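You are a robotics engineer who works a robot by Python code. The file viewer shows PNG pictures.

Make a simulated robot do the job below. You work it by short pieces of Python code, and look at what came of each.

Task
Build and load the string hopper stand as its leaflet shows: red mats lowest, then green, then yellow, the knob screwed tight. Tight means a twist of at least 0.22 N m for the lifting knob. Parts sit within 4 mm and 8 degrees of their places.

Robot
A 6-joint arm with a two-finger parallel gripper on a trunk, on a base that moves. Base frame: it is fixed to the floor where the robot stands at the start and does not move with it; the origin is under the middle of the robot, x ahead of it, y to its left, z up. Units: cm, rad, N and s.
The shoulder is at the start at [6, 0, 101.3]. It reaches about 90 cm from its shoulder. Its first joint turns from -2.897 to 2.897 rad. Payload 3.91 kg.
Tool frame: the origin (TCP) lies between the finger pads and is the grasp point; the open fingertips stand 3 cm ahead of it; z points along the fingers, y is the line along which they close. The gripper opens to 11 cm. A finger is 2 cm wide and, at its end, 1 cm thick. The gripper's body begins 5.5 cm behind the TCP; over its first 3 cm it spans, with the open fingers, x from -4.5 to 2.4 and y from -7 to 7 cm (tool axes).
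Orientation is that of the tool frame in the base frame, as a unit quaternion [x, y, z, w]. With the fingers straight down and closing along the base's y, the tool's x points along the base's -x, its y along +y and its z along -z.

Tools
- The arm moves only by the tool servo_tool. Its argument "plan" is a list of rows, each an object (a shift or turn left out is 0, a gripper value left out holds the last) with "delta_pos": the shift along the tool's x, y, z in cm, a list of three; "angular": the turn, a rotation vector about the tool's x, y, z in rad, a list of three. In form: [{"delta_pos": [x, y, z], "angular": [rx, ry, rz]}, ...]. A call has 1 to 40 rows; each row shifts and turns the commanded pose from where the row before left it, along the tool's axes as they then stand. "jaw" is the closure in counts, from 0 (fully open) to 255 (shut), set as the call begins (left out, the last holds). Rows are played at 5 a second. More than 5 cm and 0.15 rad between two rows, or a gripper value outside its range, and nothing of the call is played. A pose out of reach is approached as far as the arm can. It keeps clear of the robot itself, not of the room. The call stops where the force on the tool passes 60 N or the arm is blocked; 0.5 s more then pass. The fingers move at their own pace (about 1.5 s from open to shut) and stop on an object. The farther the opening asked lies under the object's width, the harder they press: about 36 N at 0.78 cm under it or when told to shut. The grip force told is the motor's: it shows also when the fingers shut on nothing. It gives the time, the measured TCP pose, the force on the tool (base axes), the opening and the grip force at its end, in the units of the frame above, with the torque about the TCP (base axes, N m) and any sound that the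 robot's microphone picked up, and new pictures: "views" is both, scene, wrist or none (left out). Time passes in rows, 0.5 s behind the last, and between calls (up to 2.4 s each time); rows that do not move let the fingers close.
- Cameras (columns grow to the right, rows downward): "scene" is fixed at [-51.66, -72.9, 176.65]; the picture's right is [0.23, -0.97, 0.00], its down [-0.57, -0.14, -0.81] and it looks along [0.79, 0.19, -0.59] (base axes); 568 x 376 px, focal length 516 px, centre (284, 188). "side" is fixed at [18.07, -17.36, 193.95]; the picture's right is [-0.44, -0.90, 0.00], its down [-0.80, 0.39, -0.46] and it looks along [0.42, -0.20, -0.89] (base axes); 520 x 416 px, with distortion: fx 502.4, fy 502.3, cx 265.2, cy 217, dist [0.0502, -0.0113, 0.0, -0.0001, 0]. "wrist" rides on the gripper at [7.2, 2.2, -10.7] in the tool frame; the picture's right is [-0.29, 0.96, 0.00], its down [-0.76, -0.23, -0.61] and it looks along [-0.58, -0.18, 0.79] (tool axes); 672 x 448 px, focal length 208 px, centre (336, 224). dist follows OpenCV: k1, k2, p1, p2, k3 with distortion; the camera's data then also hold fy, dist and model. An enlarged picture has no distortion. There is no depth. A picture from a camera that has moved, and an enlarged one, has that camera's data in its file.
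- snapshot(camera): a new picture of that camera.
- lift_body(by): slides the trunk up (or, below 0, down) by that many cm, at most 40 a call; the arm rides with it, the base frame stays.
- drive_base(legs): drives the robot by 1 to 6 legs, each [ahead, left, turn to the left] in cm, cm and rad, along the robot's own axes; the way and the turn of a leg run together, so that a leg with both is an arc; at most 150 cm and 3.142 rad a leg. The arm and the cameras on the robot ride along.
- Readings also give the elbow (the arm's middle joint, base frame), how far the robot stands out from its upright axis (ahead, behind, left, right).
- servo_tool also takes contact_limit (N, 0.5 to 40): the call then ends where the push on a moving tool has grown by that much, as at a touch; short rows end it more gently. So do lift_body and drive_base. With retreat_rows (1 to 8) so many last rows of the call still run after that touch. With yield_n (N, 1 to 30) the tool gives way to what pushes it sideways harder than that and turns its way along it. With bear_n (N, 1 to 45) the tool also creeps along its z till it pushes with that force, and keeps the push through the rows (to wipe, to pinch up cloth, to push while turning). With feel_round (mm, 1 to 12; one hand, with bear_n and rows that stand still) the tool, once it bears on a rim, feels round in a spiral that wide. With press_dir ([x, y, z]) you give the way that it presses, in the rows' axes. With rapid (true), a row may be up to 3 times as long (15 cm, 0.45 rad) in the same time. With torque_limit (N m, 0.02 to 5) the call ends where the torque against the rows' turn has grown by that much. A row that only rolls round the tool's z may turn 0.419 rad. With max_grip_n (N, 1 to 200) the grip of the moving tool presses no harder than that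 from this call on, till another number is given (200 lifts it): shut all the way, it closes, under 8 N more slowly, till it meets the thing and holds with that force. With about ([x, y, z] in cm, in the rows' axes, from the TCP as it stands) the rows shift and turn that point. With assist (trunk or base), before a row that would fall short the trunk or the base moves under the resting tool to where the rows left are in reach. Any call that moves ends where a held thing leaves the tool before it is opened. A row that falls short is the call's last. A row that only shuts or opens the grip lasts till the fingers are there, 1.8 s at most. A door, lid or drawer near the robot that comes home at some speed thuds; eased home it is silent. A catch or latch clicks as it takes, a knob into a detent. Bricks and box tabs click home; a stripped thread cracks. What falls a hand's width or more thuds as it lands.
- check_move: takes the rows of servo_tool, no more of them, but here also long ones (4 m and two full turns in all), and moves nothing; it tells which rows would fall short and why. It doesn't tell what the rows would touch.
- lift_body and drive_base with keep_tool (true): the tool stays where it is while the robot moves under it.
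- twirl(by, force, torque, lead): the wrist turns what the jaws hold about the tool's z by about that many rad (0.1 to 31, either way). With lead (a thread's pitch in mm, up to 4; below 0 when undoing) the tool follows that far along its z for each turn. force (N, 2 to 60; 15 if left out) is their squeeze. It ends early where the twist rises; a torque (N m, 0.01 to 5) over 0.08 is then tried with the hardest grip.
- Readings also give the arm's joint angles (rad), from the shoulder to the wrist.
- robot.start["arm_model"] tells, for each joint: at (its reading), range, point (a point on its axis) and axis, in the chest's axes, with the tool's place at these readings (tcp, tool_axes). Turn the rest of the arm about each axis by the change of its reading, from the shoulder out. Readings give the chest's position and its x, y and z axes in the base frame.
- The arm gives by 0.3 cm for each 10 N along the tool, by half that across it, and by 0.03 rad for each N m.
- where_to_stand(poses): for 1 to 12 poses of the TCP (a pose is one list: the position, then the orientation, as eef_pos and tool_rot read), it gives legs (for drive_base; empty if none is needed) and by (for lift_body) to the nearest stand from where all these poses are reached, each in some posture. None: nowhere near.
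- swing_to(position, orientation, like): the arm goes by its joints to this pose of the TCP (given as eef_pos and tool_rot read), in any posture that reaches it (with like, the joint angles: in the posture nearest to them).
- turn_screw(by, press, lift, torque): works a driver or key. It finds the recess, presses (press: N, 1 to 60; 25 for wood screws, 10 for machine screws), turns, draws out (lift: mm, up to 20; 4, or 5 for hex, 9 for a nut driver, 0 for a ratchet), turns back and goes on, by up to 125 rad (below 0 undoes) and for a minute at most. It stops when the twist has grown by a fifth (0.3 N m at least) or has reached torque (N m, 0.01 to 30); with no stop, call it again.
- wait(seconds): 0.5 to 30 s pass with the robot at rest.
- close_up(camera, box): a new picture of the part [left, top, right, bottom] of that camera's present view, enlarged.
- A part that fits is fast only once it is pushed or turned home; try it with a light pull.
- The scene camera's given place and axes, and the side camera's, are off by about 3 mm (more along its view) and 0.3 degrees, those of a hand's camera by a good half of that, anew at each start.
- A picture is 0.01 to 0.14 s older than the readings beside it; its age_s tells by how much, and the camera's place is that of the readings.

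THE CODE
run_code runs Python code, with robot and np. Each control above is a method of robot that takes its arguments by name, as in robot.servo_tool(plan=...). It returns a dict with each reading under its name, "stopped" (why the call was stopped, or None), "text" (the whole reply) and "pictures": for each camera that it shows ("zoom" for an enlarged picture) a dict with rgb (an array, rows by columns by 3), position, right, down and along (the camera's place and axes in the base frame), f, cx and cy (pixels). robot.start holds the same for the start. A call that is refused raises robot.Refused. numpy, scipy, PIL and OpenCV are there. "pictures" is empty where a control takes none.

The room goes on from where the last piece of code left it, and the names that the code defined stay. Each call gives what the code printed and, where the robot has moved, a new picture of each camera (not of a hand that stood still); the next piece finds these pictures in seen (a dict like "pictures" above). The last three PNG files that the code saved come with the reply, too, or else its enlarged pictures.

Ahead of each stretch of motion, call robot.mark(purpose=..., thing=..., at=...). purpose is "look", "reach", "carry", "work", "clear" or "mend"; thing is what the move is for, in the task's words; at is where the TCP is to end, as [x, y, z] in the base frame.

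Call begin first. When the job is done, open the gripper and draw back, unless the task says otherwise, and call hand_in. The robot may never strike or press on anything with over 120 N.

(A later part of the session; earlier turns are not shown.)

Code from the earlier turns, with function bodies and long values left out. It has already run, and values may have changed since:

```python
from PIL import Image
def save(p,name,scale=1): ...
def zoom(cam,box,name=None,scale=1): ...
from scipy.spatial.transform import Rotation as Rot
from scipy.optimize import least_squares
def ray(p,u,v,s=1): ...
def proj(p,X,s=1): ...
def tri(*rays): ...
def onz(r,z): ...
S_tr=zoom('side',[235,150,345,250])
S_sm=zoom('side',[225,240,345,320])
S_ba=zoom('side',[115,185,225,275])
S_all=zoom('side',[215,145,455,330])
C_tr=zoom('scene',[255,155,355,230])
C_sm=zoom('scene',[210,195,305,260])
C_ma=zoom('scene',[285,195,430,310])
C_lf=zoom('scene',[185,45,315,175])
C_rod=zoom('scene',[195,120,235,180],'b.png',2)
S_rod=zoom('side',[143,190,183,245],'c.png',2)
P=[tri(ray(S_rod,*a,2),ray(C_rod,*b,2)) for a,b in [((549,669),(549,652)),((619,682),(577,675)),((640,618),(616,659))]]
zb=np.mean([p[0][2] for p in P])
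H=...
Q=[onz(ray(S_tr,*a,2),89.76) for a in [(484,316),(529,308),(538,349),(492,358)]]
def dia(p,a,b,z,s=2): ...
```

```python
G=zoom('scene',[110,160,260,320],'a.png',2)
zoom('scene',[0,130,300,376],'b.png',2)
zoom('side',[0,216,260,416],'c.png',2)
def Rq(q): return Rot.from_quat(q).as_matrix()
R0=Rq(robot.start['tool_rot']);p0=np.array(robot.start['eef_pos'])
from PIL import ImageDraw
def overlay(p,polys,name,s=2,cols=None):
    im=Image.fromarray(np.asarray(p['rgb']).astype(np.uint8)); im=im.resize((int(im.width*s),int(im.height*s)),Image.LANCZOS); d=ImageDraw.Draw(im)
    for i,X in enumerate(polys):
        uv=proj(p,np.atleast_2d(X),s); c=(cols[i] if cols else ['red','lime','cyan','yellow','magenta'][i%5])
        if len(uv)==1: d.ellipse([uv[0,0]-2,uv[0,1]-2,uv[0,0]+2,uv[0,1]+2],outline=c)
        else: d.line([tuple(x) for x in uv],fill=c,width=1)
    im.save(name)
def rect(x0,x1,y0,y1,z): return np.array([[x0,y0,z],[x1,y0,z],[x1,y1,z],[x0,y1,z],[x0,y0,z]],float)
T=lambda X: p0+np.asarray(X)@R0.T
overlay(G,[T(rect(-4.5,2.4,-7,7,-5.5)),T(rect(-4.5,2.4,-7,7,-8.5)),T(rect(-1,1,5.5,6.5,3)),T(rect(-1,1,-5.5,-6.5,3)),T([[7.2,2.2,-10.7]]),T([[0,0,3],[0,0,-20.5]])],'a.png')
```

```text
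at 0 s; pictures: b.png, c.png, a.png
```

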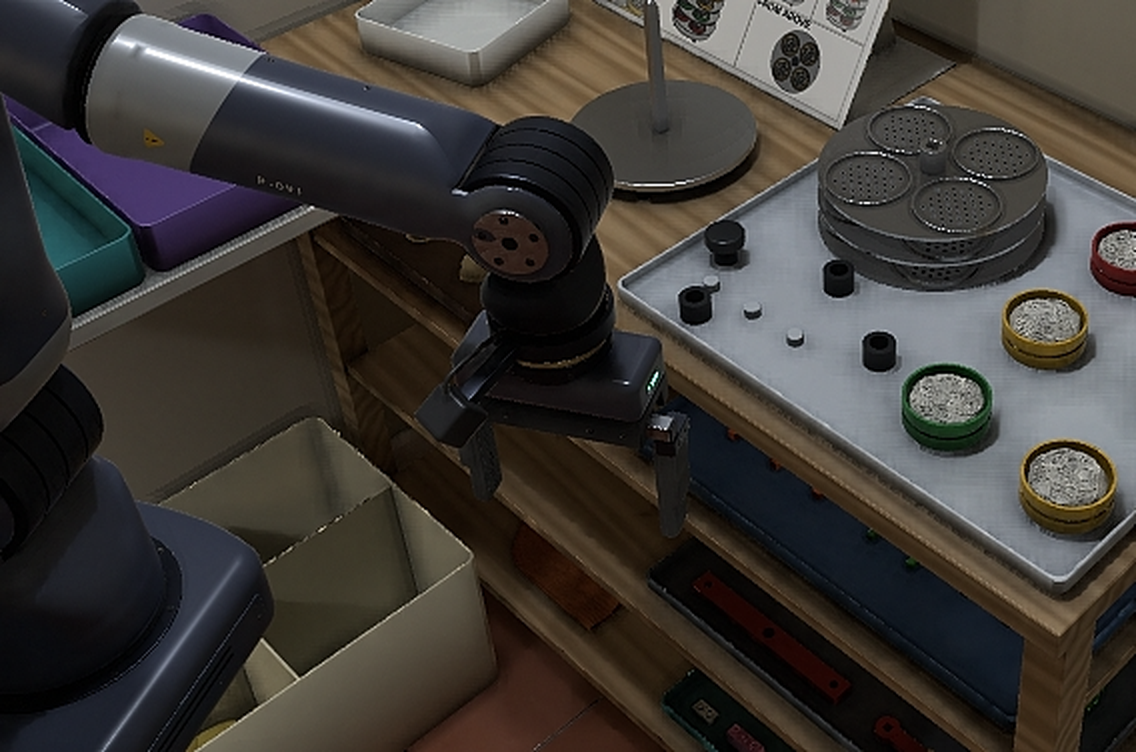

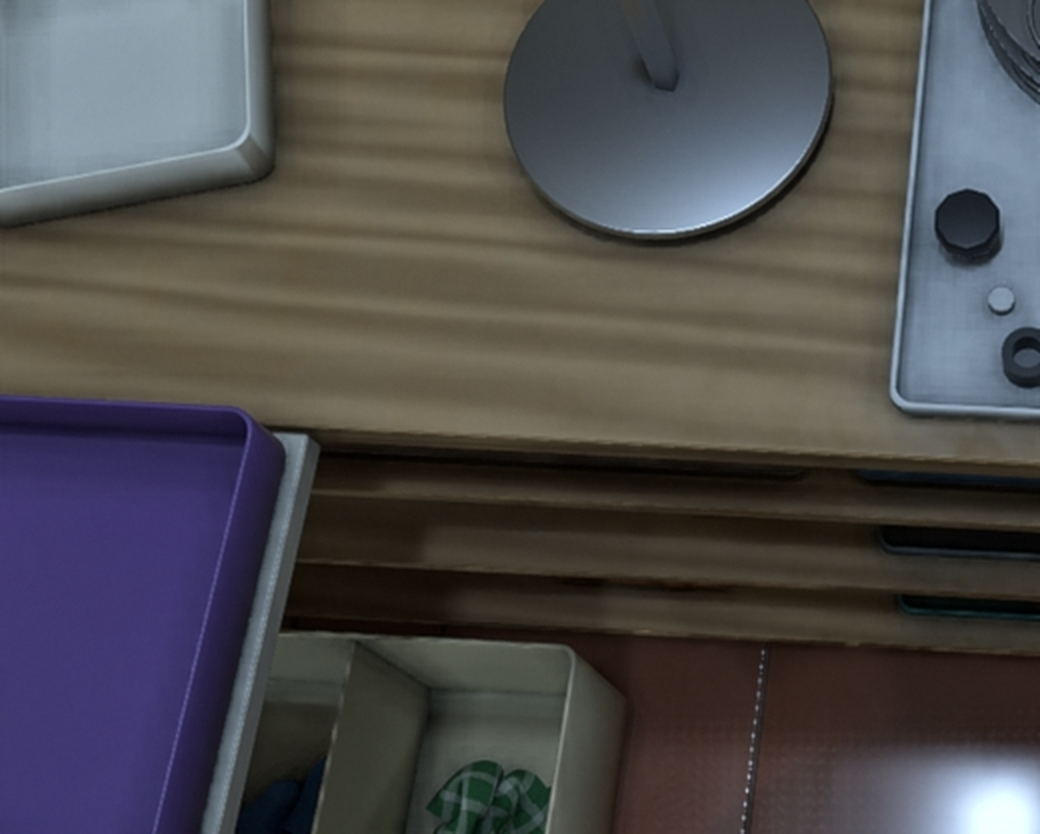

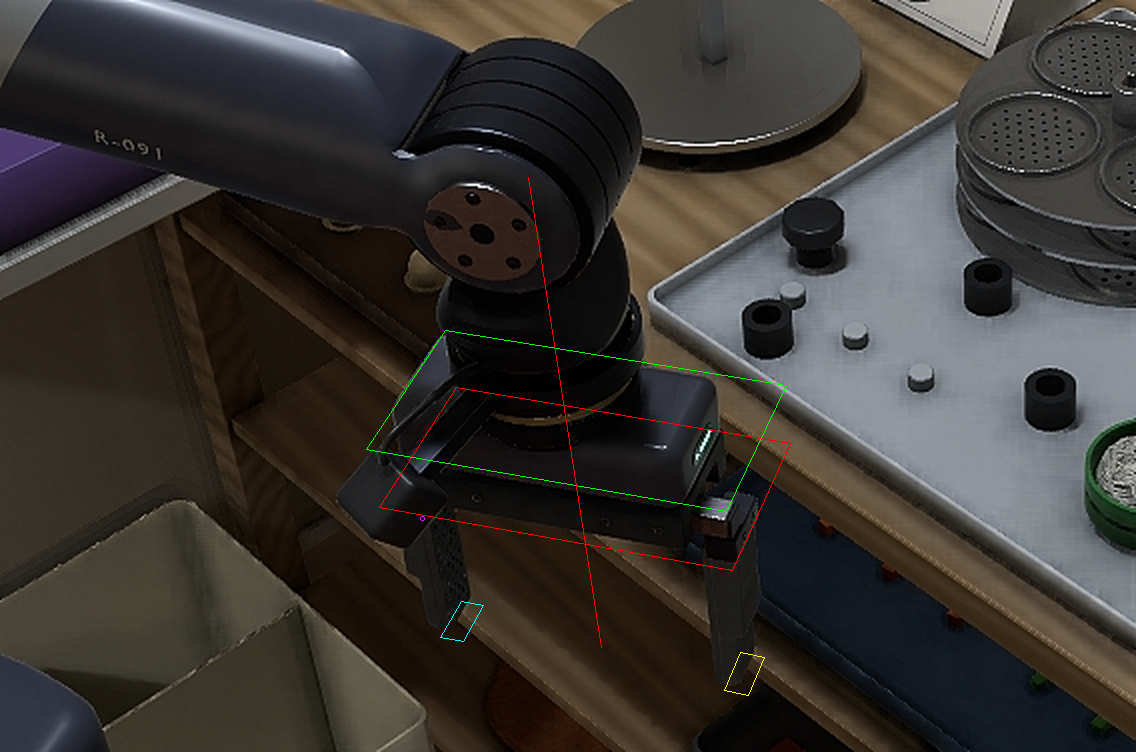

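```python
C_b=zoom('scene',[0,130,300,376]); S_b=zoom('side',[0,216,260,416]); S_lf=zoom('side',[30,55,235,195])
th=np.radians(-28.7); ea=np.array([np.cos(th),np.sin(th),0]); eb=np.array([-np.sin(th),np.cos(th),0])
def ab(X): X=np.asarray(X); return np.array([X@ea,X@eb,X[2]])
def show(n,t): print(n,t[0],t[1],'ab',ab(t[0]))
show('bin corner top',tri(ray(S_b,570,648,2),ray(C_b,472,552,2)))
show('shelf corner',tri(ray(S_b,308,435,2),ray(C_b,340,208,2)))
show('kit corner',tri(ray(S_b,897,402,2),ray(C_b,621,284,2)))
show('leaf br',tri(ray(S_lf,489,367),ray(C_lf,357,369)))
show('leaf bl',tri(ray(S_lf,84,349),ray(C_lf,120,244)))
show('leaf tr',tri(ray(S_lf,484,81),ray(C_lf,450,116)))
show('leaf tl',tri(ray(S_lf,23,58),ray(C_lf,193,18)))
for uv in [(400,432),(1000,462)]: print('edge',ab(onz(ray(S_b,*uv,2),80.3)))
print('table corner',ab(onz(ray(C_b,1063,637,2),80.3)))
print('bin floor',ab(onz(ray(S_b,628,700,2),0)),ab(onz(ray(C_b,497,678,2),0)))
W=robot.start['pictures']['wrist']; print({k:v for k,v in W.items() if k!='rgb'})
for uv in [(530,63),(441,165),(295,143),(181,174)]: print('wrist floor',ab(onz(ray(W,*uv),0)))
save(W,'a.png',2)
zoom('side',[330,150,460,330],'b.png',2)
```

```text
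bin corner top [63.343  4.47  25.683] [0.2, 0.2] ab [53.414 34.34  25.683]
shelf corner [65.694  9.441 77.271] [2.95, 2.95] ab [53.09  39.829 77.271]
kit corner [ 52.851 -24.157  82.362] [0.06, 0.06] ab [57.958  4.191 82.362]
leaf br [ 83.979 -37.453  81.071] [0.04, 0.04] ab [91.648  7.477 81.071]
leaf bl [104.009  -0.971  81.449] [0.02, 0.02] ab [91.697 49.095 81.449]
leaf tr [ 96.517 -44.765 107.045] [0.32, 0.32] ab [106.157   7.084 107.045]
leaf tl [116.861  -8.319 107.328] [0.1, 0.1] ab [106.499  48.823 107.328]
edge [55.514 32.569 80.3  ]
edge [55.306 -1.698 80.3  ]
table corner [ 54.76  -49.279  80.3  ]
bin floor [53.727 34.464  0.   ] [53.295 35.291  0.   ]
{'position': array([  1.72, -38.48, 116.68]), 'right': array([ 0.29 ,  0.957, -0.   ]), 'down': array([ 0.759, -0.23 ,  0.609]), 'along': array([ 0.582, -0.177, -0.793]), 'f': 207.6, 'cx': 336.0, 'cy': 224.0, 'age_s': 0.083}
wrist floor [ 1.733 51.215 -0.   ]
wrist floor [52.744 36.256  0.   ]
wrist floor [ 57.688 -47.921   0.   ]
wrist floor [  89.7   -113.084    0.   ]
at 0 s; pictures: a.png, b.png
```

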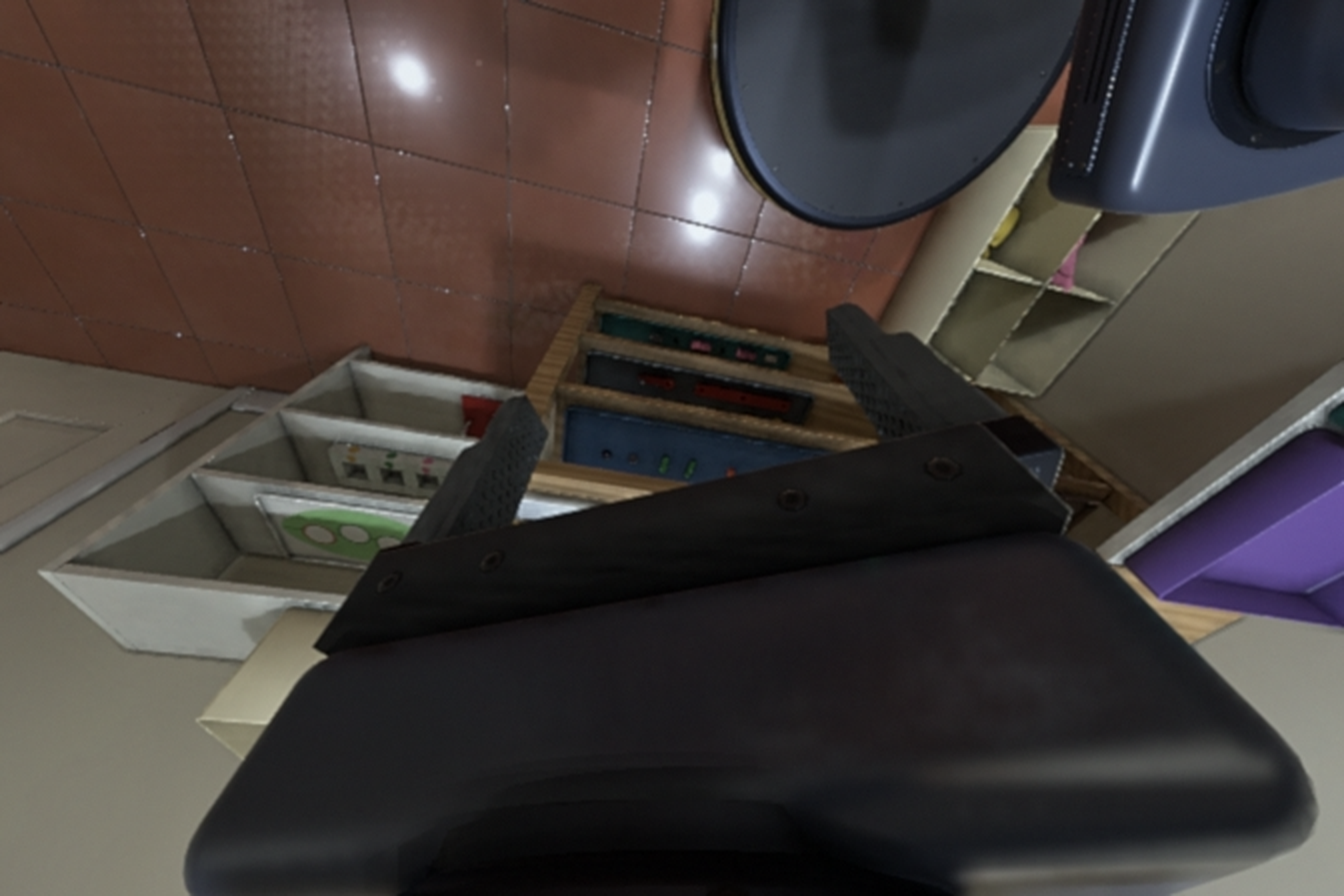

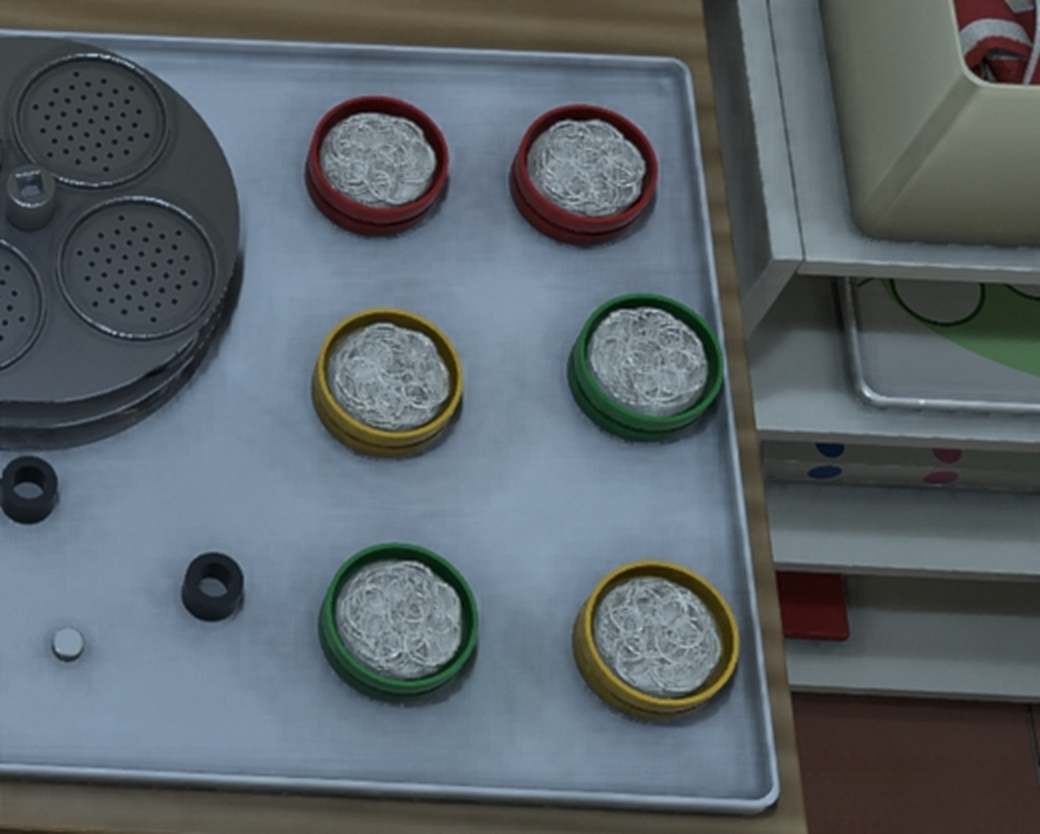

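```python
from scipy import ndimage as ndi
def gray(p): return np.asarray(p['rgb']).astype(float).mean(2)
def dots(p,sig,thr=0.12):
    g=gray(p); g=np.log(g+8)
    L=ndi.gaussian_filter(g,sig*2.5)-ndi.gaussian_filter(g,sig*0.7)
    mx=(L==ndi.maximum_filter(L,int(2*sig+3)))&(L>thr)
    out=[]
    for v,u in zip(*np.nonzero(mx)):
        if 1<=u<L.shape[1]-1 and 1<=v<L.shape[0]-1:
            du=0.5*(L[v,u-1]-L[v,u+1])/(L[v,u-1]-2*L[v,u]+L[v,u+1]); dv=0.5*(L[v-1,u]-L[v+1,u])/(L[v-1,u]-2*L[v,u]+L[v+1,u])
            out.append((u+du,v+dv))
    return np.array(out)
D=dots(S_tr,2.2,0.15)
X=np.array([onz(ray(S_tr,*d),87.24) for d in D])
c=np.array([71.205,-49.85]);a=np.radians(-12.9);Rm=np.array([[np.cos(a),np.sin(a)],[-np.sin(a),np.cos(a)]])
L=(X[:,:2]-c)@Rm.T
for sx,sy in [(1,1),(-1,1)]:
    w=np.array([sx,sy])*4.64
    m=np.linalg.norm(L-w,axis=1)<3.3
    Y=L[m]-w; print(m.sum(),Y.mean(0)); print(np.round(Y[np.lexsort((Y[:,0],np.round(Y[:,1]/0.35)))],2).tolist())
zoom('scene',[325,268,370,308],'a.png',2)
zoom('side',[400,265,450,310],'b.png',2)
zoom('scene',[285,180,345,228],'c.png',2)
```

```text
43 [-0.032  0.039]
[[-1.59, -2.64], [-0.04, -2.65], [1.5, -2.64], [-0.81, -2.2], [0.73, -2.2], [-1.58, -1.75], [-0.04, -1.75], [1.51, -1.75], [-2.37, -1.3], [-0.81, -1.3], [0.73, -1.31], [2.29, -1.31], [-1.58, -0.85], [-0.04, -0.85], [1.52, -0.86], [-2.36, -0.4], [-0.8, -0.41], [0.74, -0.41], [2.29, -0.41], [-3.13, 0.05], [-1.58, 0.04], [-0.03, 0.04], [1.51, 0.04], [3.06, 0.03], [-2.36, 0.49], [-0.8, 0.49], [0.74, 0.49], [2.29, 0.48], [-1.57, 0.93], [-0.03, 0.93], [1.52, 0.93], [-2.36, 1.39], [-0.8, 1.38], [0.74, 1.38], [2.3, 1.38], [-1.57, 1.83], [-0.03, 1.83], [1.52, 1.82], [0.75, 2.27], [-0.79, 2.28], [-1.57, 2.72], [-0.02, 2.72], [1.52, 2.71]]
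43 [-0.031  0.06 ]
[[-0.04, -2.63], [1.51, -2.63], [-1.59, -2.62], [-0.81, -2.18], [0.73, -2.18], [-1.58, -1.73], [-0.04, -1.73], [1.51, -1.73], [-2.36, -1.28], [-0.8, -1.28], [0.73, -1.28], [2.29, -1.29], [-1.58, -0.83], [-0.03, -0.83], [1.51, -0.84], [-2.36, -0.38], [-0.8, -0.38], [0.74, -0.39], [2.3, -0.39], [-3.13, 0.07], [-1.58, 0.06], [-0.03, 0.06], [1.52, 0.06], [3.06, 0.05], [-2.36, 0.51], [-0.8, 0.51], [0.74, 0.5], [2.3, 0.5], [-1.57, 0.96], [-0.03, 0.96], [1.52, 0.95], [-2.35, 1.41], [-0.79, 1.4], [0.74, 1.4], [2.3, 1.4], [-1.57, 1.85], [-0.03, 1.85], [1.53, 1.85], [-0.79, 2.3], [0.75, 2.3], [-1.57, 2.75], [-0.02, 2.74], [1.53, 2.74]]
at 0 s; pictures: a.png, b.png, c.png
```

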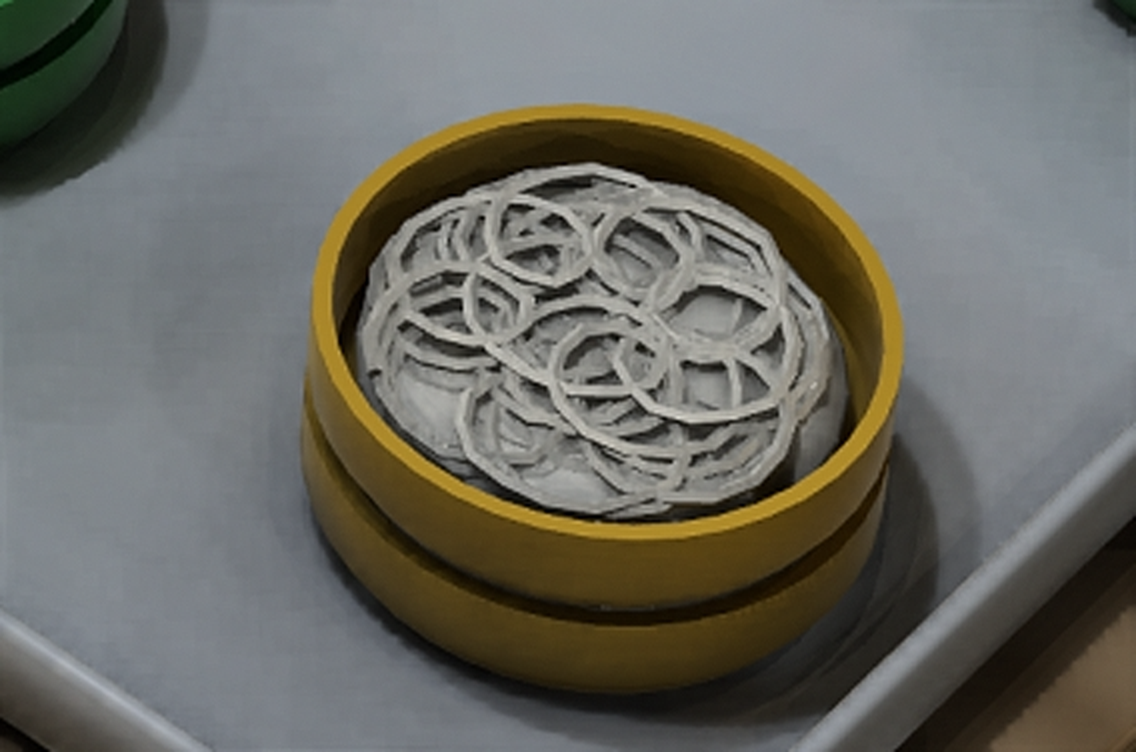

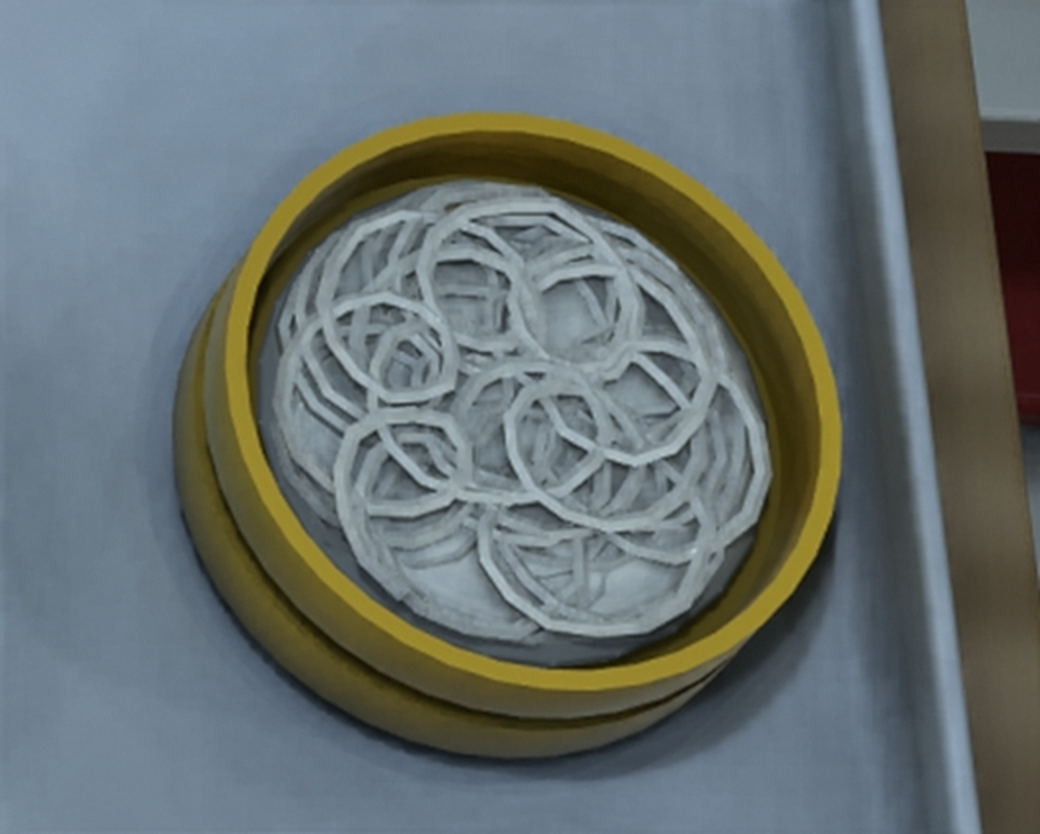

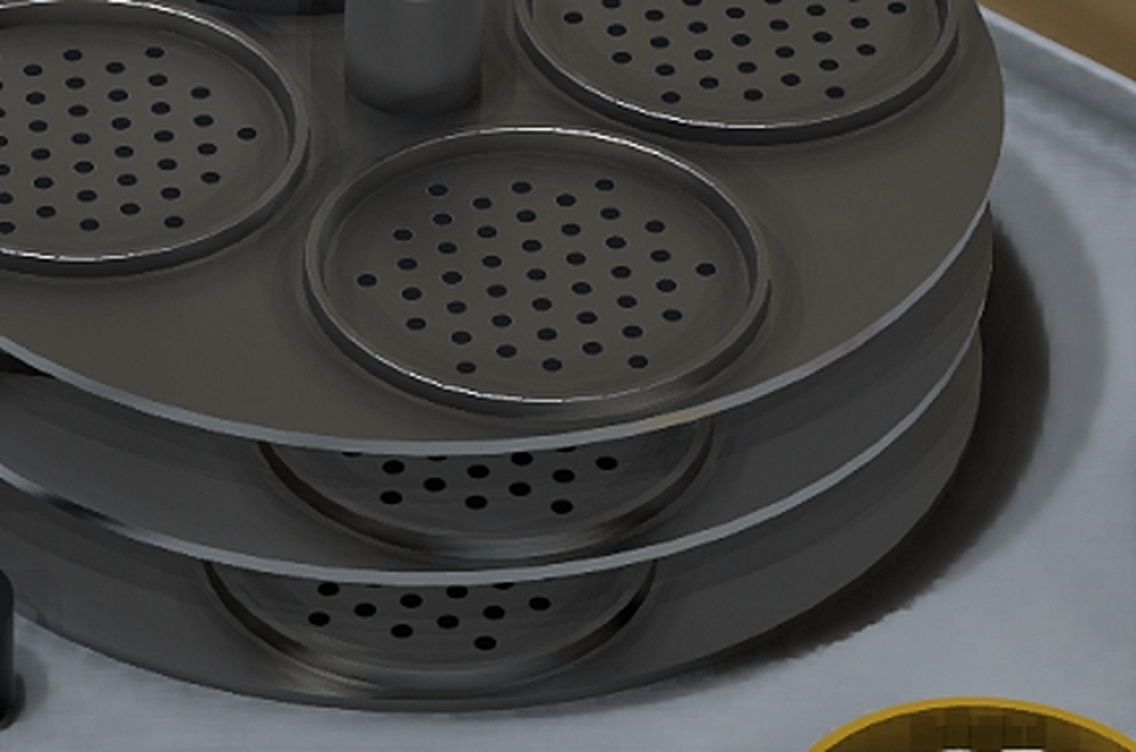

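```python
def circ(c,r,a0=0,a1=360,n=90,Rm=None):
    t=np.radians(np.linspace(a0,a1,n)); P=np.stack([r*np.cos(t),r*np.sin(t),0*t],1)
    if Rm is not None: P=P@Rm.T
    return np.asarray(c,float)+P
def fitcirc(obs,c0,r0,fixr=False,fixz=False):
    # obs: list of (pic, Nx2 pixel array at scale 1)
    def f(x):
        c=x[:3].copy(); r=r0 if fixr else x[3]
        if fixz: c[2]=c0[2]
        out=[]
        for p,uv in obs:
            Y=np.array([onz(ray(p,*q),c[2]) for q in uv]); out.append(np.linalg.norm(Y[:,:2]-c[:2],axis=1)-r)
        out.append([1e-4*(x[3]-r0),1e-4*(x[2]-c0[2])])
        return np.concatenate(out)
    s=least_squares(f,np.r_[c0,r0],loss='soft_l1',f_scale=0.02)
    return s.x,np.median(np.abs(s.fun))
def edges(p,img,c,r,dr,sign,a0=0,a1=360,n=72,sig=0.8,Rm=None,minresp=0):
    # search along radius, sign=+1: image rises outward
    im=ndi.gaussian_filter(img,sig); rs=np.linspace(r-dr,r+dr,41); out=[]
    for t in np.radians(np.linspace(a0,a1,n,endpoint=False)):
        P=np.stack([rs*np.cos(t),rs*np.sin(t),0*rs],1)
        if Rm is not None: P=P@Rm.T
        uv=proj(p,np.asarray(c)+P)
        if uv.min()<1 or uv[:,0].max()>im.shape[1]-2 or uv[:,1].max()>im.shape[0]-2: continue
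        g=np.gradient(ndi.map_coordinates(im,[uv[:,1],uv[:,0]],order=3 if False else 1)); g=ndi.gaussian_filter1d(g,1.2)
        g=g*sign if sign else np.abs(g)
        k=np.argmax(g)
        if 0<k<40 and g[k]>minresp:
            dk=0.5*(g[k-1]-g[k+1])/(g[k-1]-2*g[k]+g[k+1]-1e-12); out.append(uv[k]+dk*(uv[k+1]-uv[k-1])/2)
    return np.array(out)
def chroma(p):
    a=np.asarray(p['rgb']).astype(float); return a.max(2)-a.min(2)
def colimg(p,col):
    a=np.asarray(p['rgb']).astype(float)
    return {'r':a[...,0]-0.5*(a[...,1]+a[...,2]),'g':a[...,1]-0.5*(a[...,0]+a[...,2]),'y':0.5*(a[...,0]+a[...,1])-a[...,2]}[col]
A=zoom('scene',[325,268,370,308]);B=zoom('side',[400,265,450,310]);Cw=zoom('scene',[285,180,345,228])
c=np.array([37.547,-67.912,83.436]);r=3.85
for it in range(2):
    ob=[(p,edges(p,colimg(p,'y'),c,r,0.25,-1)) for p in (A,B)]
    x,e=fitcirc(ob,c,r);c=x[:3];r=x[3];print(x,e)
def vz(p,uv,c,r,s=2):
    # height at which the ray meets the near wall of cylinder (c,r)
    o,d=ray(p,*uv,s); oc=o[:2]-c[:2]; a_=d[:2]@d[:2]; b_=oc@d[:2]; t=(-b_-np.sqrt(b_*b_-a_*(oc@oc-r*r)))/a_; return (o+t*d)[2]
for v in (540,609,625,692): print(v,vz(A,(625,v),c,r))
overlay(A,[circ(c,r),circ(c-[0,0,1.15],r),circ(c-[0,0,1.4],r),circ(c-[0,0,2.55],r)],'a.png')
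hc=np.array([71.2,-49.83,0])
for v in (441,455,571,585,699,712): print('tray edge',v,vz(Cw,(470,v),hc,11.1))
print('hub bottom',vz(C_tr,(571,324),hc,1.27), vz(C_tr,(571,250),hc,1.27))
cB=np.array([50.021,-49.594,82.909]); print('sleeve',vz(C_sm,(917,586),cB,1.49),vz(C_sm,(917,657),cB,1.49))
wc=np.array([65.654,-53.327,87.211])
overlay(Cw,[circ(wc,3.9),circ(wc,4.2),circ(wc+[0,0,.3],3.9),circ(wc+[0,0,.3],4.2)],'b.png',3)
print('carriage',tri(ray(C_b,270,585,2),ray(W,1062,185,2)))
```

```text
[ 37.532 -67.972  83.698   3.799] 0.012313911617208406
[ 37.532 -67.977  83.695   3.797] 0.014414219068870082
540 83.65819474205243
609 82.38210959027504
625 82.08358736638567
692 80.82258651197324
tray edge 441 87.03984738404186
tray edge 455 86.72049073880562
tray edge 571 84.0418584938683
tray edge 585 83.71459411251723
tray edge 699 81.01704639982066
tray edge 712 80.7056826426535
hub bottom 87.14529501503434 89.81289015241526
sleeve 82.90256711227669 80.67216465346536
carriage (array([ 12.721, -12.535,  82.882]), [0.92, 0.92])
at 0 s; pictures: a.png, b.png
```

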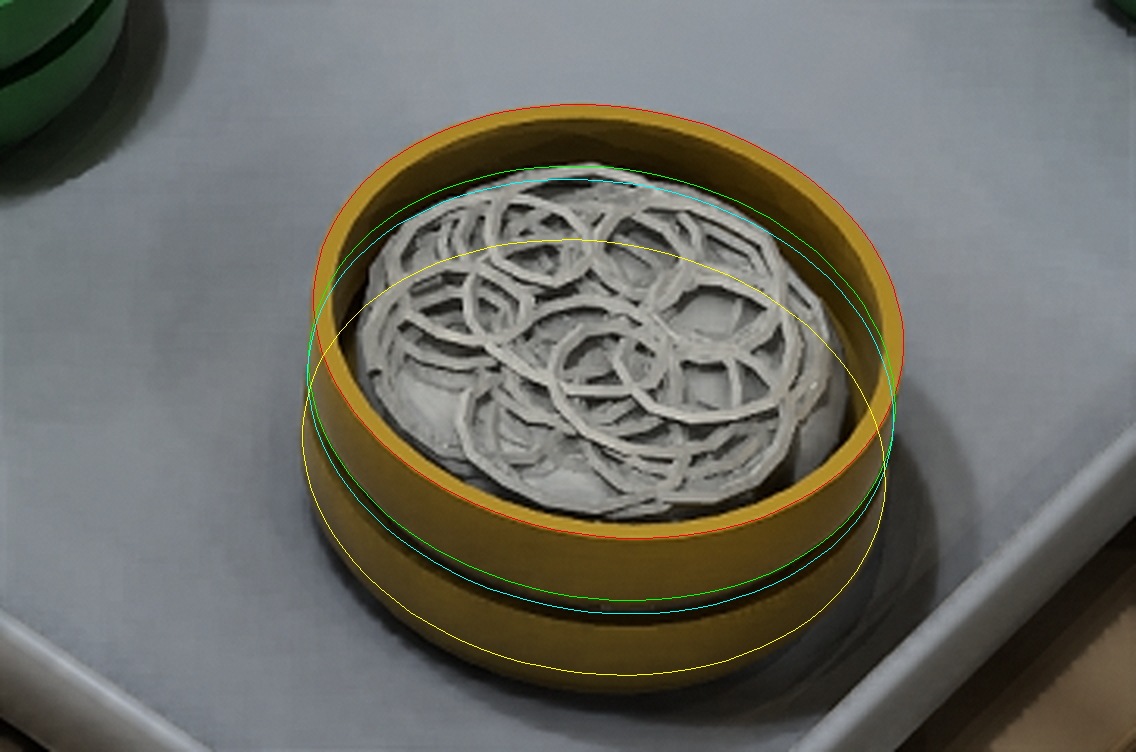

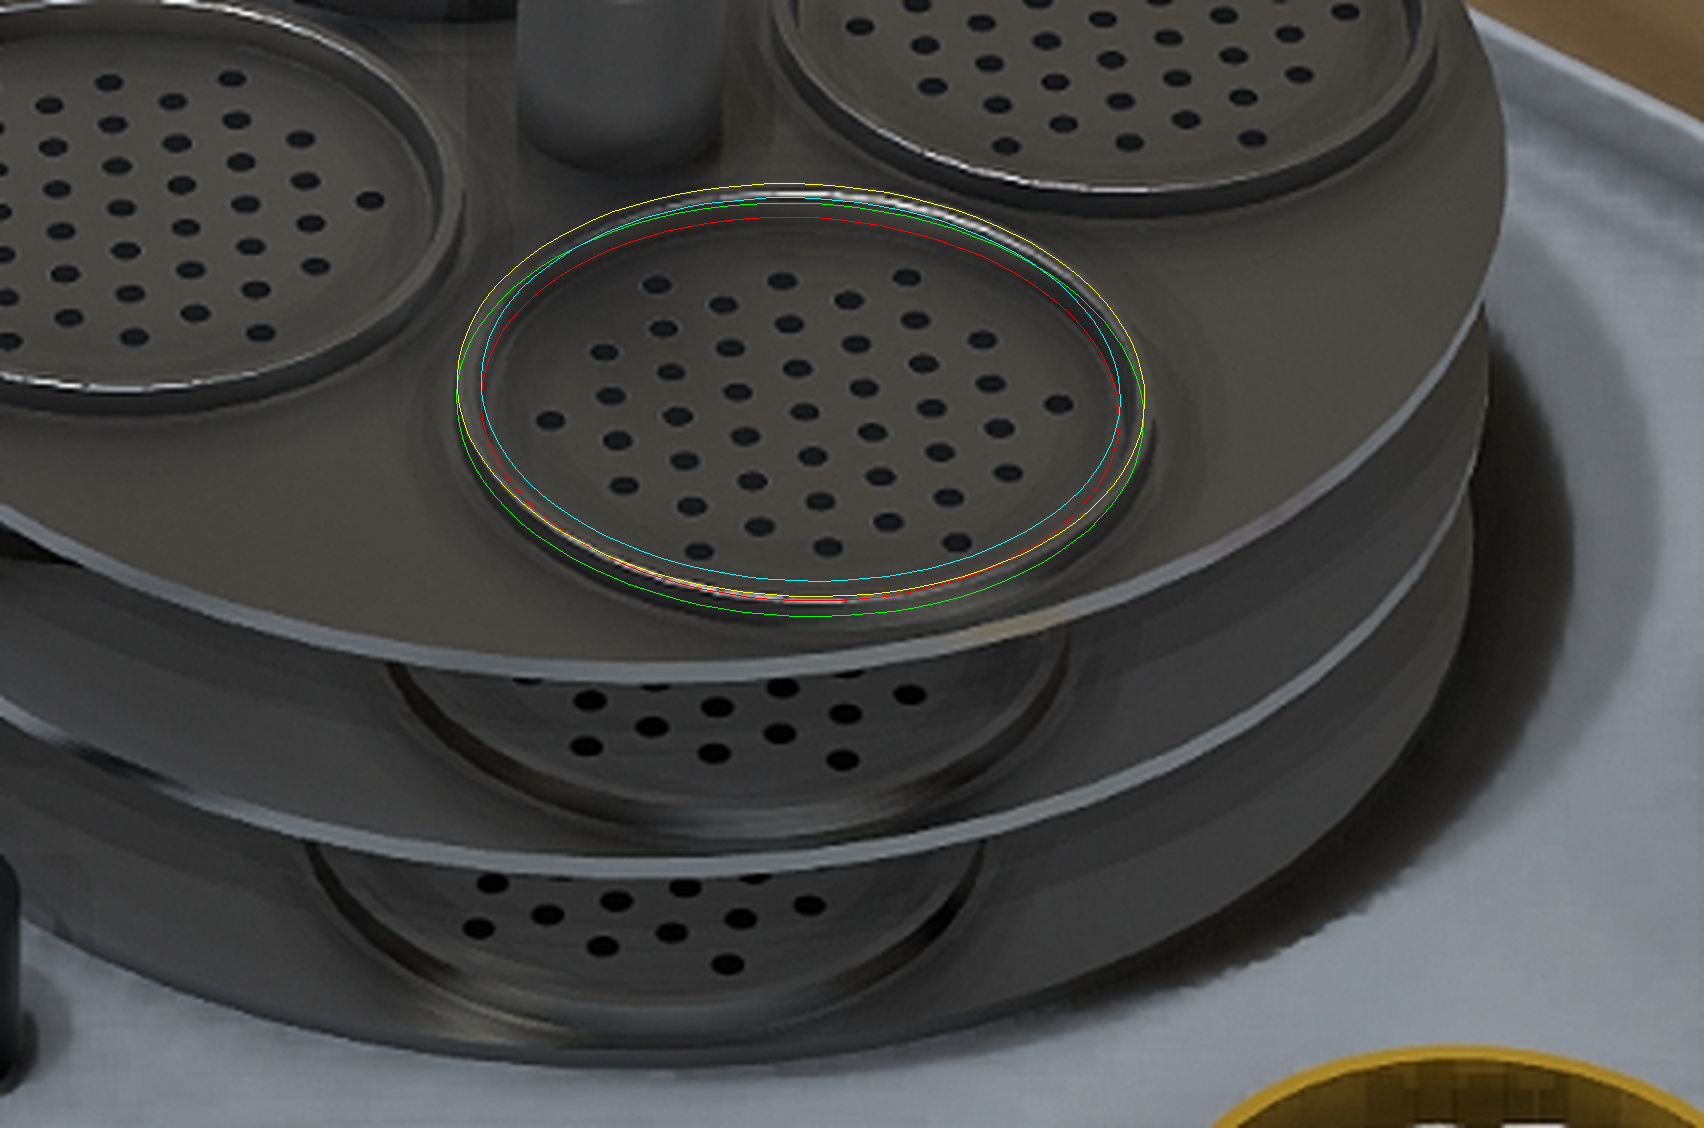

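```python
AM=robot.start['arm_model']; JI=[0,1,3,4,5,6]
q_at=np.array(AM['at'])[JI]; Jp=np.array(AM['point'])[JI]; Ja=np.array(AM['axis'])[JI]; Ja/=np.linalg.norm(Ja,axis=1)[:,None]; Jr=np.array(AM['range'])[JI]
tcp0=np.array(AM['tcp']); Rt0=np.array(AM['tool_axes']).T
def fk(q,cp,cR,full=False):
    Rr=np.eye(3);t=np.zeros(3);pts=[]
    for i in range(6):
        pts.append(cp+cR@(Rr@Jp[i]+t))
        Ri=Rot.from_rotvec(Ja[i]*(q[i]-q_at[i])).as_matrix()
        t=t+Rr@(Jp[i]-Ri@Jp[i]); Rr=Rr@Ri
    p=cp+cR@(Rr@tcp0+t); Rm=cR@Rr@Rt0
    return (p,Rm,np.array(pts)) if full else (p,Rm)
def ik(p,Rm,q0,cp,cR):
    def f(q):
        a,b=fk(q,cp,cR); return np.r_[a-p,20*Rot.from_matrix(b@Rm.T).as_rotvec()]
    s=least_squares(f,q0,method='lm'); return s.x,np.linalg.norm(s.fun)
def Rz(d): return Rot.from_euler('z',d,degrees=True).as_matrix()
def ori(psi,al=0):
    # camera side (+x) towards azimuth psi; fingers lean towards psi by al degrees
    s,c=np.sin(np.radians(al)),np.cos(np.radians(al))
    z=np.array([s,0,-c]);x=np.array([c,0,s]);return Rz(psi)@np.stack([x,np.cross(z,x),z],1)
def slerp(Ra,Rb,s): return Rot.from_rotvec(Rot.from_matrix(Rb@Ra.T).as_rotvec()*s).as_matrix()@Ra
base=23*ea-13*eb; print(base)
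def test(seq,sz,base=base,hd=-28.7):
    cp=base+[0,0,sz]; cR=Rz(hd); q=q_at.copy(); p,Rm=fk(q,cp,cR); ps,al=180+hd-360,0
    for n,P,psi,alp in seq:
        mn=9;mx=np.zeros(6);err=0
        for s in np.linspace(0,1,12)[1:]:
            q,e=ik(p+(np.array(P)-p)*s,ori(ps+(psi-ps)*s,al+(alp-al)*s),q,cp,cR); mn=min(mn,abs(q[4]));err=max(err,e)
        p=np.array(P,float);ps,al=psi,alp
        print(n,np.degrees(q).round(0),'minJ5 %.0f'%np.degrees(mn),'err %.2f'%err,'LIMIT' if ((q<Jr[:,0])|(q>Jr[:,1])).any() else '')
def tp(G,psi,al,d=2): return np.array(G)-ori(psi,al)[:,2]*d
rod=np.array([76.9,-19.75,0])
def well(a,z): return rod+[6.55*np.cos(np.radians(a)),6.55*np.sin(np.radians(a)),z]
seq=[('slvB',tp([50,-49.6,82.4],-85,45),-85,45),('rod top',tp(rod+[0,0,103],-45,45),-45,45),('rod bot',tp(rod+[0,0,84.8],-45,45),-45,45),('back',tp(rod+[0,0,103],-45,45),-45,45),
('tray',tp([71.2,-49.85,89.2],-110,45),-110,45),('rod top',tp(rod+[0,0,104],-45,45),-45,45),('rod bot',tp(rod+[0,0,87.7],-45,45),-45,45),('back',tp(rod+[0,0,103],-45,45),-45,45),
('r1',[67.5,-69.9,86],-90,0),('far',well(7,89),-15,0),('r1',[67.5,-69.9,84.3],-173,0),('near',well(187,89),-173,0),('r2',tp([62,-80,83],-232,-15),-232,-15),('left',tp(well(97,86),-263,-15),-263,-15),('r2',tp([62,-80,83],-232,-15),-232,-15),('right',tp(well(-83,86),-83,-15),-83,-15),('far top',well(7,103),-173,0),('knob',[60.4,-32,85],-173,0),('knobtop',rod+[0,0,106],-173,0)]
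for sz in (101.3,110): print(sz); test(seq,sz)
```

```text
[ 13.931 -22.448   0.   ]
101.3
slvB [-13.  41. 119. -89.  41. -30.] minJ5 41 err 0.00 
rod top [-49.  35.  74. -48.  59. -93.] minJ5 42 err 0.00 
rod bot [-49.  52.  81. -64.  45. -68.] minJ5 45 err 0.00 
back [-49.  35.  74. -48.  59. -93.] minJ5 46 err 0.00 
tray [-19.  59.  58. -45.  78. -64.] minJ5 61 err 0.00 
rod top [-49.  35.  73. -48.  60. -95.] minJ5 60 err 0.00 
rod bot [-49.  49.  81. -61.  47. -72.] minJ5 47 err 0.00 
back [-49.  35.  74. -48.  59. -93.] minJ5 48 err 0.00 
r1 [  14.   71.   31.    0.   79. -133.] minJ5 54 err 0.00 
far [ -34.   66.   35.    0.   79. -159.] minJ5 68 err 0.00 
r1 [ 14.  72.  31.   0.  77. -50.] minJ5 67 err 0.00 
near [-34.  45.  75.   0.  60.  -2.] minJ5 58 err 0.00 
r2 [23. 68. 40.  0. 57.  0.] minJ5 48 err 0.00 
left [-46.  57.  55. -16.  71. 106.] minJ5 44 err 0.00 
r2 [23. 68. 40.  0. 57.  0.] minJ5 44 err 0.00 
right [ -22.   58.   53.   15.   73. -109.] minJ5 50 err 0.00 
far top [-34.  62.  18.   0. 100.  -1.] minJ5 70 err 0.00 
knob [-19.  39.  97.   0.  44. -16.] minJ5 44 err 0.00 
knobtop [-34.  46.  42.   0.  92.  -1.] minJ5 48 err 0.00 
110
slvB [ -13.   58.  115. -104.   43.  -10.] minJ5 37 err 0.00 
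rod top [-49.  42.  79. -55.  51. -82.] minJ5 42 err 0.00 
rod bot [-49.  63.  79. -73.  42. -56.] minJ5 42 err 0.00 
back [-49.  42.  79. -55.  51. -82.] minJ5 43 err 0.00 
tray [-19.  67.  58. -47.  73. -58.] minJ5 53 err 0.00 
rod top [-49.  41.  79. -54.  52. -83.] minJ5 52 err 0.00 
rod bot [-49.  59.  80. -70.  43. -60.] minJ5 43 err 0.00 
back [-49.  42.  79. -55.  51. -82.] minJ5 43 err 0.00 
r1 [  14.   78.   31.    0.   71. -133.] minJ5 43 err 0.00 
far [ -34.   73.   37.    0.   70. -159.] minJ5 59 err 0.00 
r1 [ 14.  80.  31.   0.  69. -50.] minJ5 59 err 0.00 
near [-34.  54.  76.   0.  49.  -2.] minJ5 48 err 0.00 
r2 [23. 76. 40.  0. 50.  0.] minJ5 38 err 0.00 
left [-46.  65.  56. -17.  62. 109.] minJ5 35 err 0.00 
r2 [23. 76. 40.  0. 50.  0.] minJ5 35 err 0.00 
right [ -22.   66.   54.   16.   64. -111.] minJ5 41 err 0.00 
far top [-34.  63.  31.   0.  86.  -1.] minJ5 61 err 0.00 
knob [-19.  51.  97.   0.  32. -16.] minJ5 32 err 0.00 
knobtop [-34.  49.  52.   0.  79.  -1.] minJ5 37 err 0.00
at 0 s; pictures: none, as the robot has not moved
```

```python
def q_of(Rm): return Rot.from_matrix(Rm).as_quat().tolist()
poses=[list(map(float,P))+q_of(ori(ps,al)) for n,P,ps,al in seq if n in('slvB','rod bot','tray','far','r1','r2','left','knobtop')][:12]
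r=robot.where_to_stand(poses=poses); print(r['text'])
for uv in [(1000,652),(700,638)]: print('floor edge',ab(onz(ray(S_b,*uv,2),0)),ab(onz(ray(S_b,*uv,2),8)))
```

```text
legs: [[15.0, -22.5, 0.0], [0.0, 0.0, -0.262]]
by: 10.0
floor edge [59.504  0.688  0.   ] [58.047  0.389  8.   ]
floor edge [59.523 28.58   0.   ] [58.066 27.131  8.   ]
at 0 s; pictures: scene, wrist, side
```

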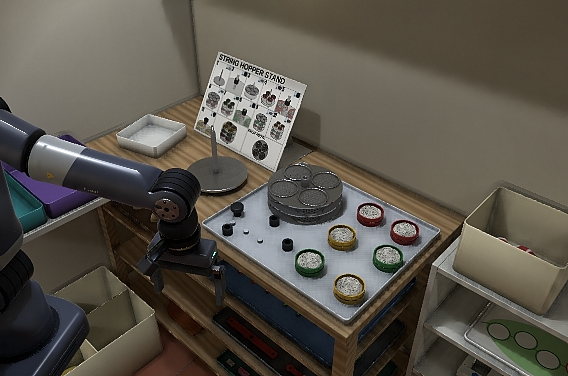

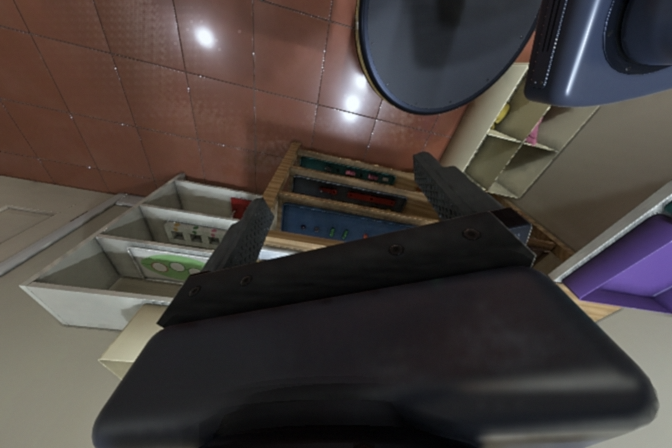

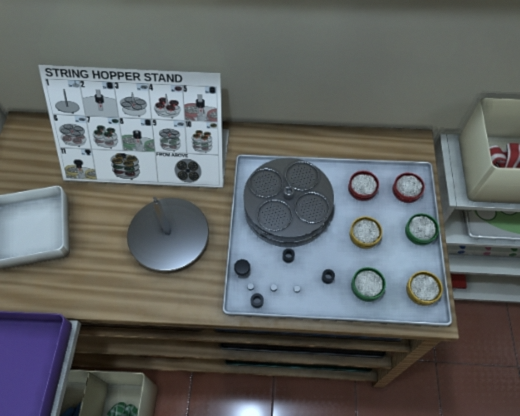

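```python
full={k:robot.start['pictures'][k] for k in ('scene','side')}
def zoom_at(cam,X,half,name=None,scale=2,pic=None):
    p=pic if pic is not None else (full[cam] if cam!='wrist' else robot.snapshot(camera='wrist')['pictures']['wrist'])
    uv=proj(p,X); H,Wd=p['rgb'].shape[:2]; hx=half*Wd/H
    l=int(np.clip(uv[0]-hx,0,Wd-2*hx)); t=int(np.clip(uv[1]-half,0,H-2*half))
    return zoom(cam,[l,t,int(l+2*hx),int(t+2*half)],name,scale)
obj0={'r1':[67.503,-69.907,83.687],'r2':[62.052,-79.945,83.6],'y1':[55.816,-63.383,83.712],'g1':[50.62,-76.172,83.616],'g2':[44.081,-56.805,83.75],'y2':[37.532,-67.977,83.695],
'sA':[58.852,-43.637,83.0],'sB':[50.021,-49.594,82.95],'sC':[51.941,-31.875,83.1],'knob':[60.361,-32.101,84.308],'hub':[71.2,-49.83,88.5],'rod':[76.9,-19.75,92]}
store={n:{c:zoom_at(c,X,32 if c=='scene' else 35) for c in full} for n,X in obj0.items()}
store['tray']={'scene':zoom('scene',[255,155,355,230]),'side':zoom('side',[235,150,345,250])}
store['base']={'scene':zoom('scene',[175,118,265,205]),'side':zoom('side',[115,185,225,275])}
mats0={}
for n in ('r1','r2','y1','g1','g2','y2'):
    c=np.array(obj0[n]);r=3.8
    for it in range(3):
        ob=[(p,edges(p,colimg(p,n[0]),c,r,0.25,-1)) for p in store[n].values()]
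        x,e=fitcirc(ob,c,r);c=x[:3];r=x[3]
    mats0[n]=x;print(n,x,round(e,3))
th_=np.radians(-28.7-0.2); Dv=Rz(-0.2)@(base-np.array([-0.1,-0.1,0])); v=Rz(-np.degrees(th_)/2)@Dv/(np.sin(th_/2)/(th_/2)); print(v,th_)
robot.mark(purpose='reach',thing='first spacer sleeve',at=[2.2,-62.4,106])
r=robot.drive_base(legs=[[float(v[0]),float(v[1]),float(th_)]]); print(r['text'])
r=robot.lift_body(by=6); print(r['text']); last=r
```

```text
r1 [ 67.576 -69.961  83.81    3.795] 0.041
r2 [ 62.069 -80.044  83.686   3.799] 0.038
y1 [ 55.811 -63.398  83.812   3.793] 0.018
g1 [ 50.554 -76.311  83.673   3.797] 0.016
g2 [ 44.014 -56.829  83.833   3.793] 0.015
y2 [ 37.539 -67.979  83.697   3.797] 0.014
[ 19.305 -18.401   0.   ] -0.5044001538263612
t: 1.9
eef_pos: [2.31, -62.31, 106.04]
tool_rot: [0.247, 0.969, 0.0, -0.001]
wrist_force: [-0.1, 0.4, -0.7]
ft_torque: [-0.03, 0.0, 0.0]
grip_width: 11.01
gripper_force: 0.1
joint angles: [1.499, 0.318, 0.0, 1.473, 0.0, 1.351, -1.499]
elbow: [15.43, -33.09, 136.74]
trunk travel left (down, up): [-45.3, 13.7]
robot x, y, heading: [14.25, -22.43, -0.497]
stands out: [29.6, 29.6, 29.6, 47.5]
chest position: [14.15, -22.39, 101.31]
chest axes: [[0.877, -0.4804, 0.0005], [0.4804, 0.877, 0.0001], [-0.0005, 0.0002, 1.0]]
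t: 3.2
eef_pos: [2.37, -62.21, 112.01]
tool_rot: [0.247, 0.969, 0.0, 0.0]
wrist_force: [0.8, -0.6, -0.2]
ft_torque: [-0.01, 0.01, 0.0]
grip_width: 11.01
gripper_force: 0.0
joint angles: [1.499, 0.319, 0.0, 1.471, 0.0, 1.351, -1.499]
elbow: [15.65, -32.96, 142.71]
trunk travel left (down, up): [-51.3, 7.7]
robot x, y, heading: [14.25, -22.42, -0.497]
stands out: [29.6, 29.6, 29.6, 47.6]
chest position: [14.06, -22.51, 107.06]
chest axes: [[0.8774, -0.4798, 0.0002], [0.4798, 0.8774, 0.0004], [-0.0004, -0.0002, 1.0]]
at 3 s; pictures: scene, wrist, side, 068_zoom.png, 069_zoom.png, 070_zoom.png
```

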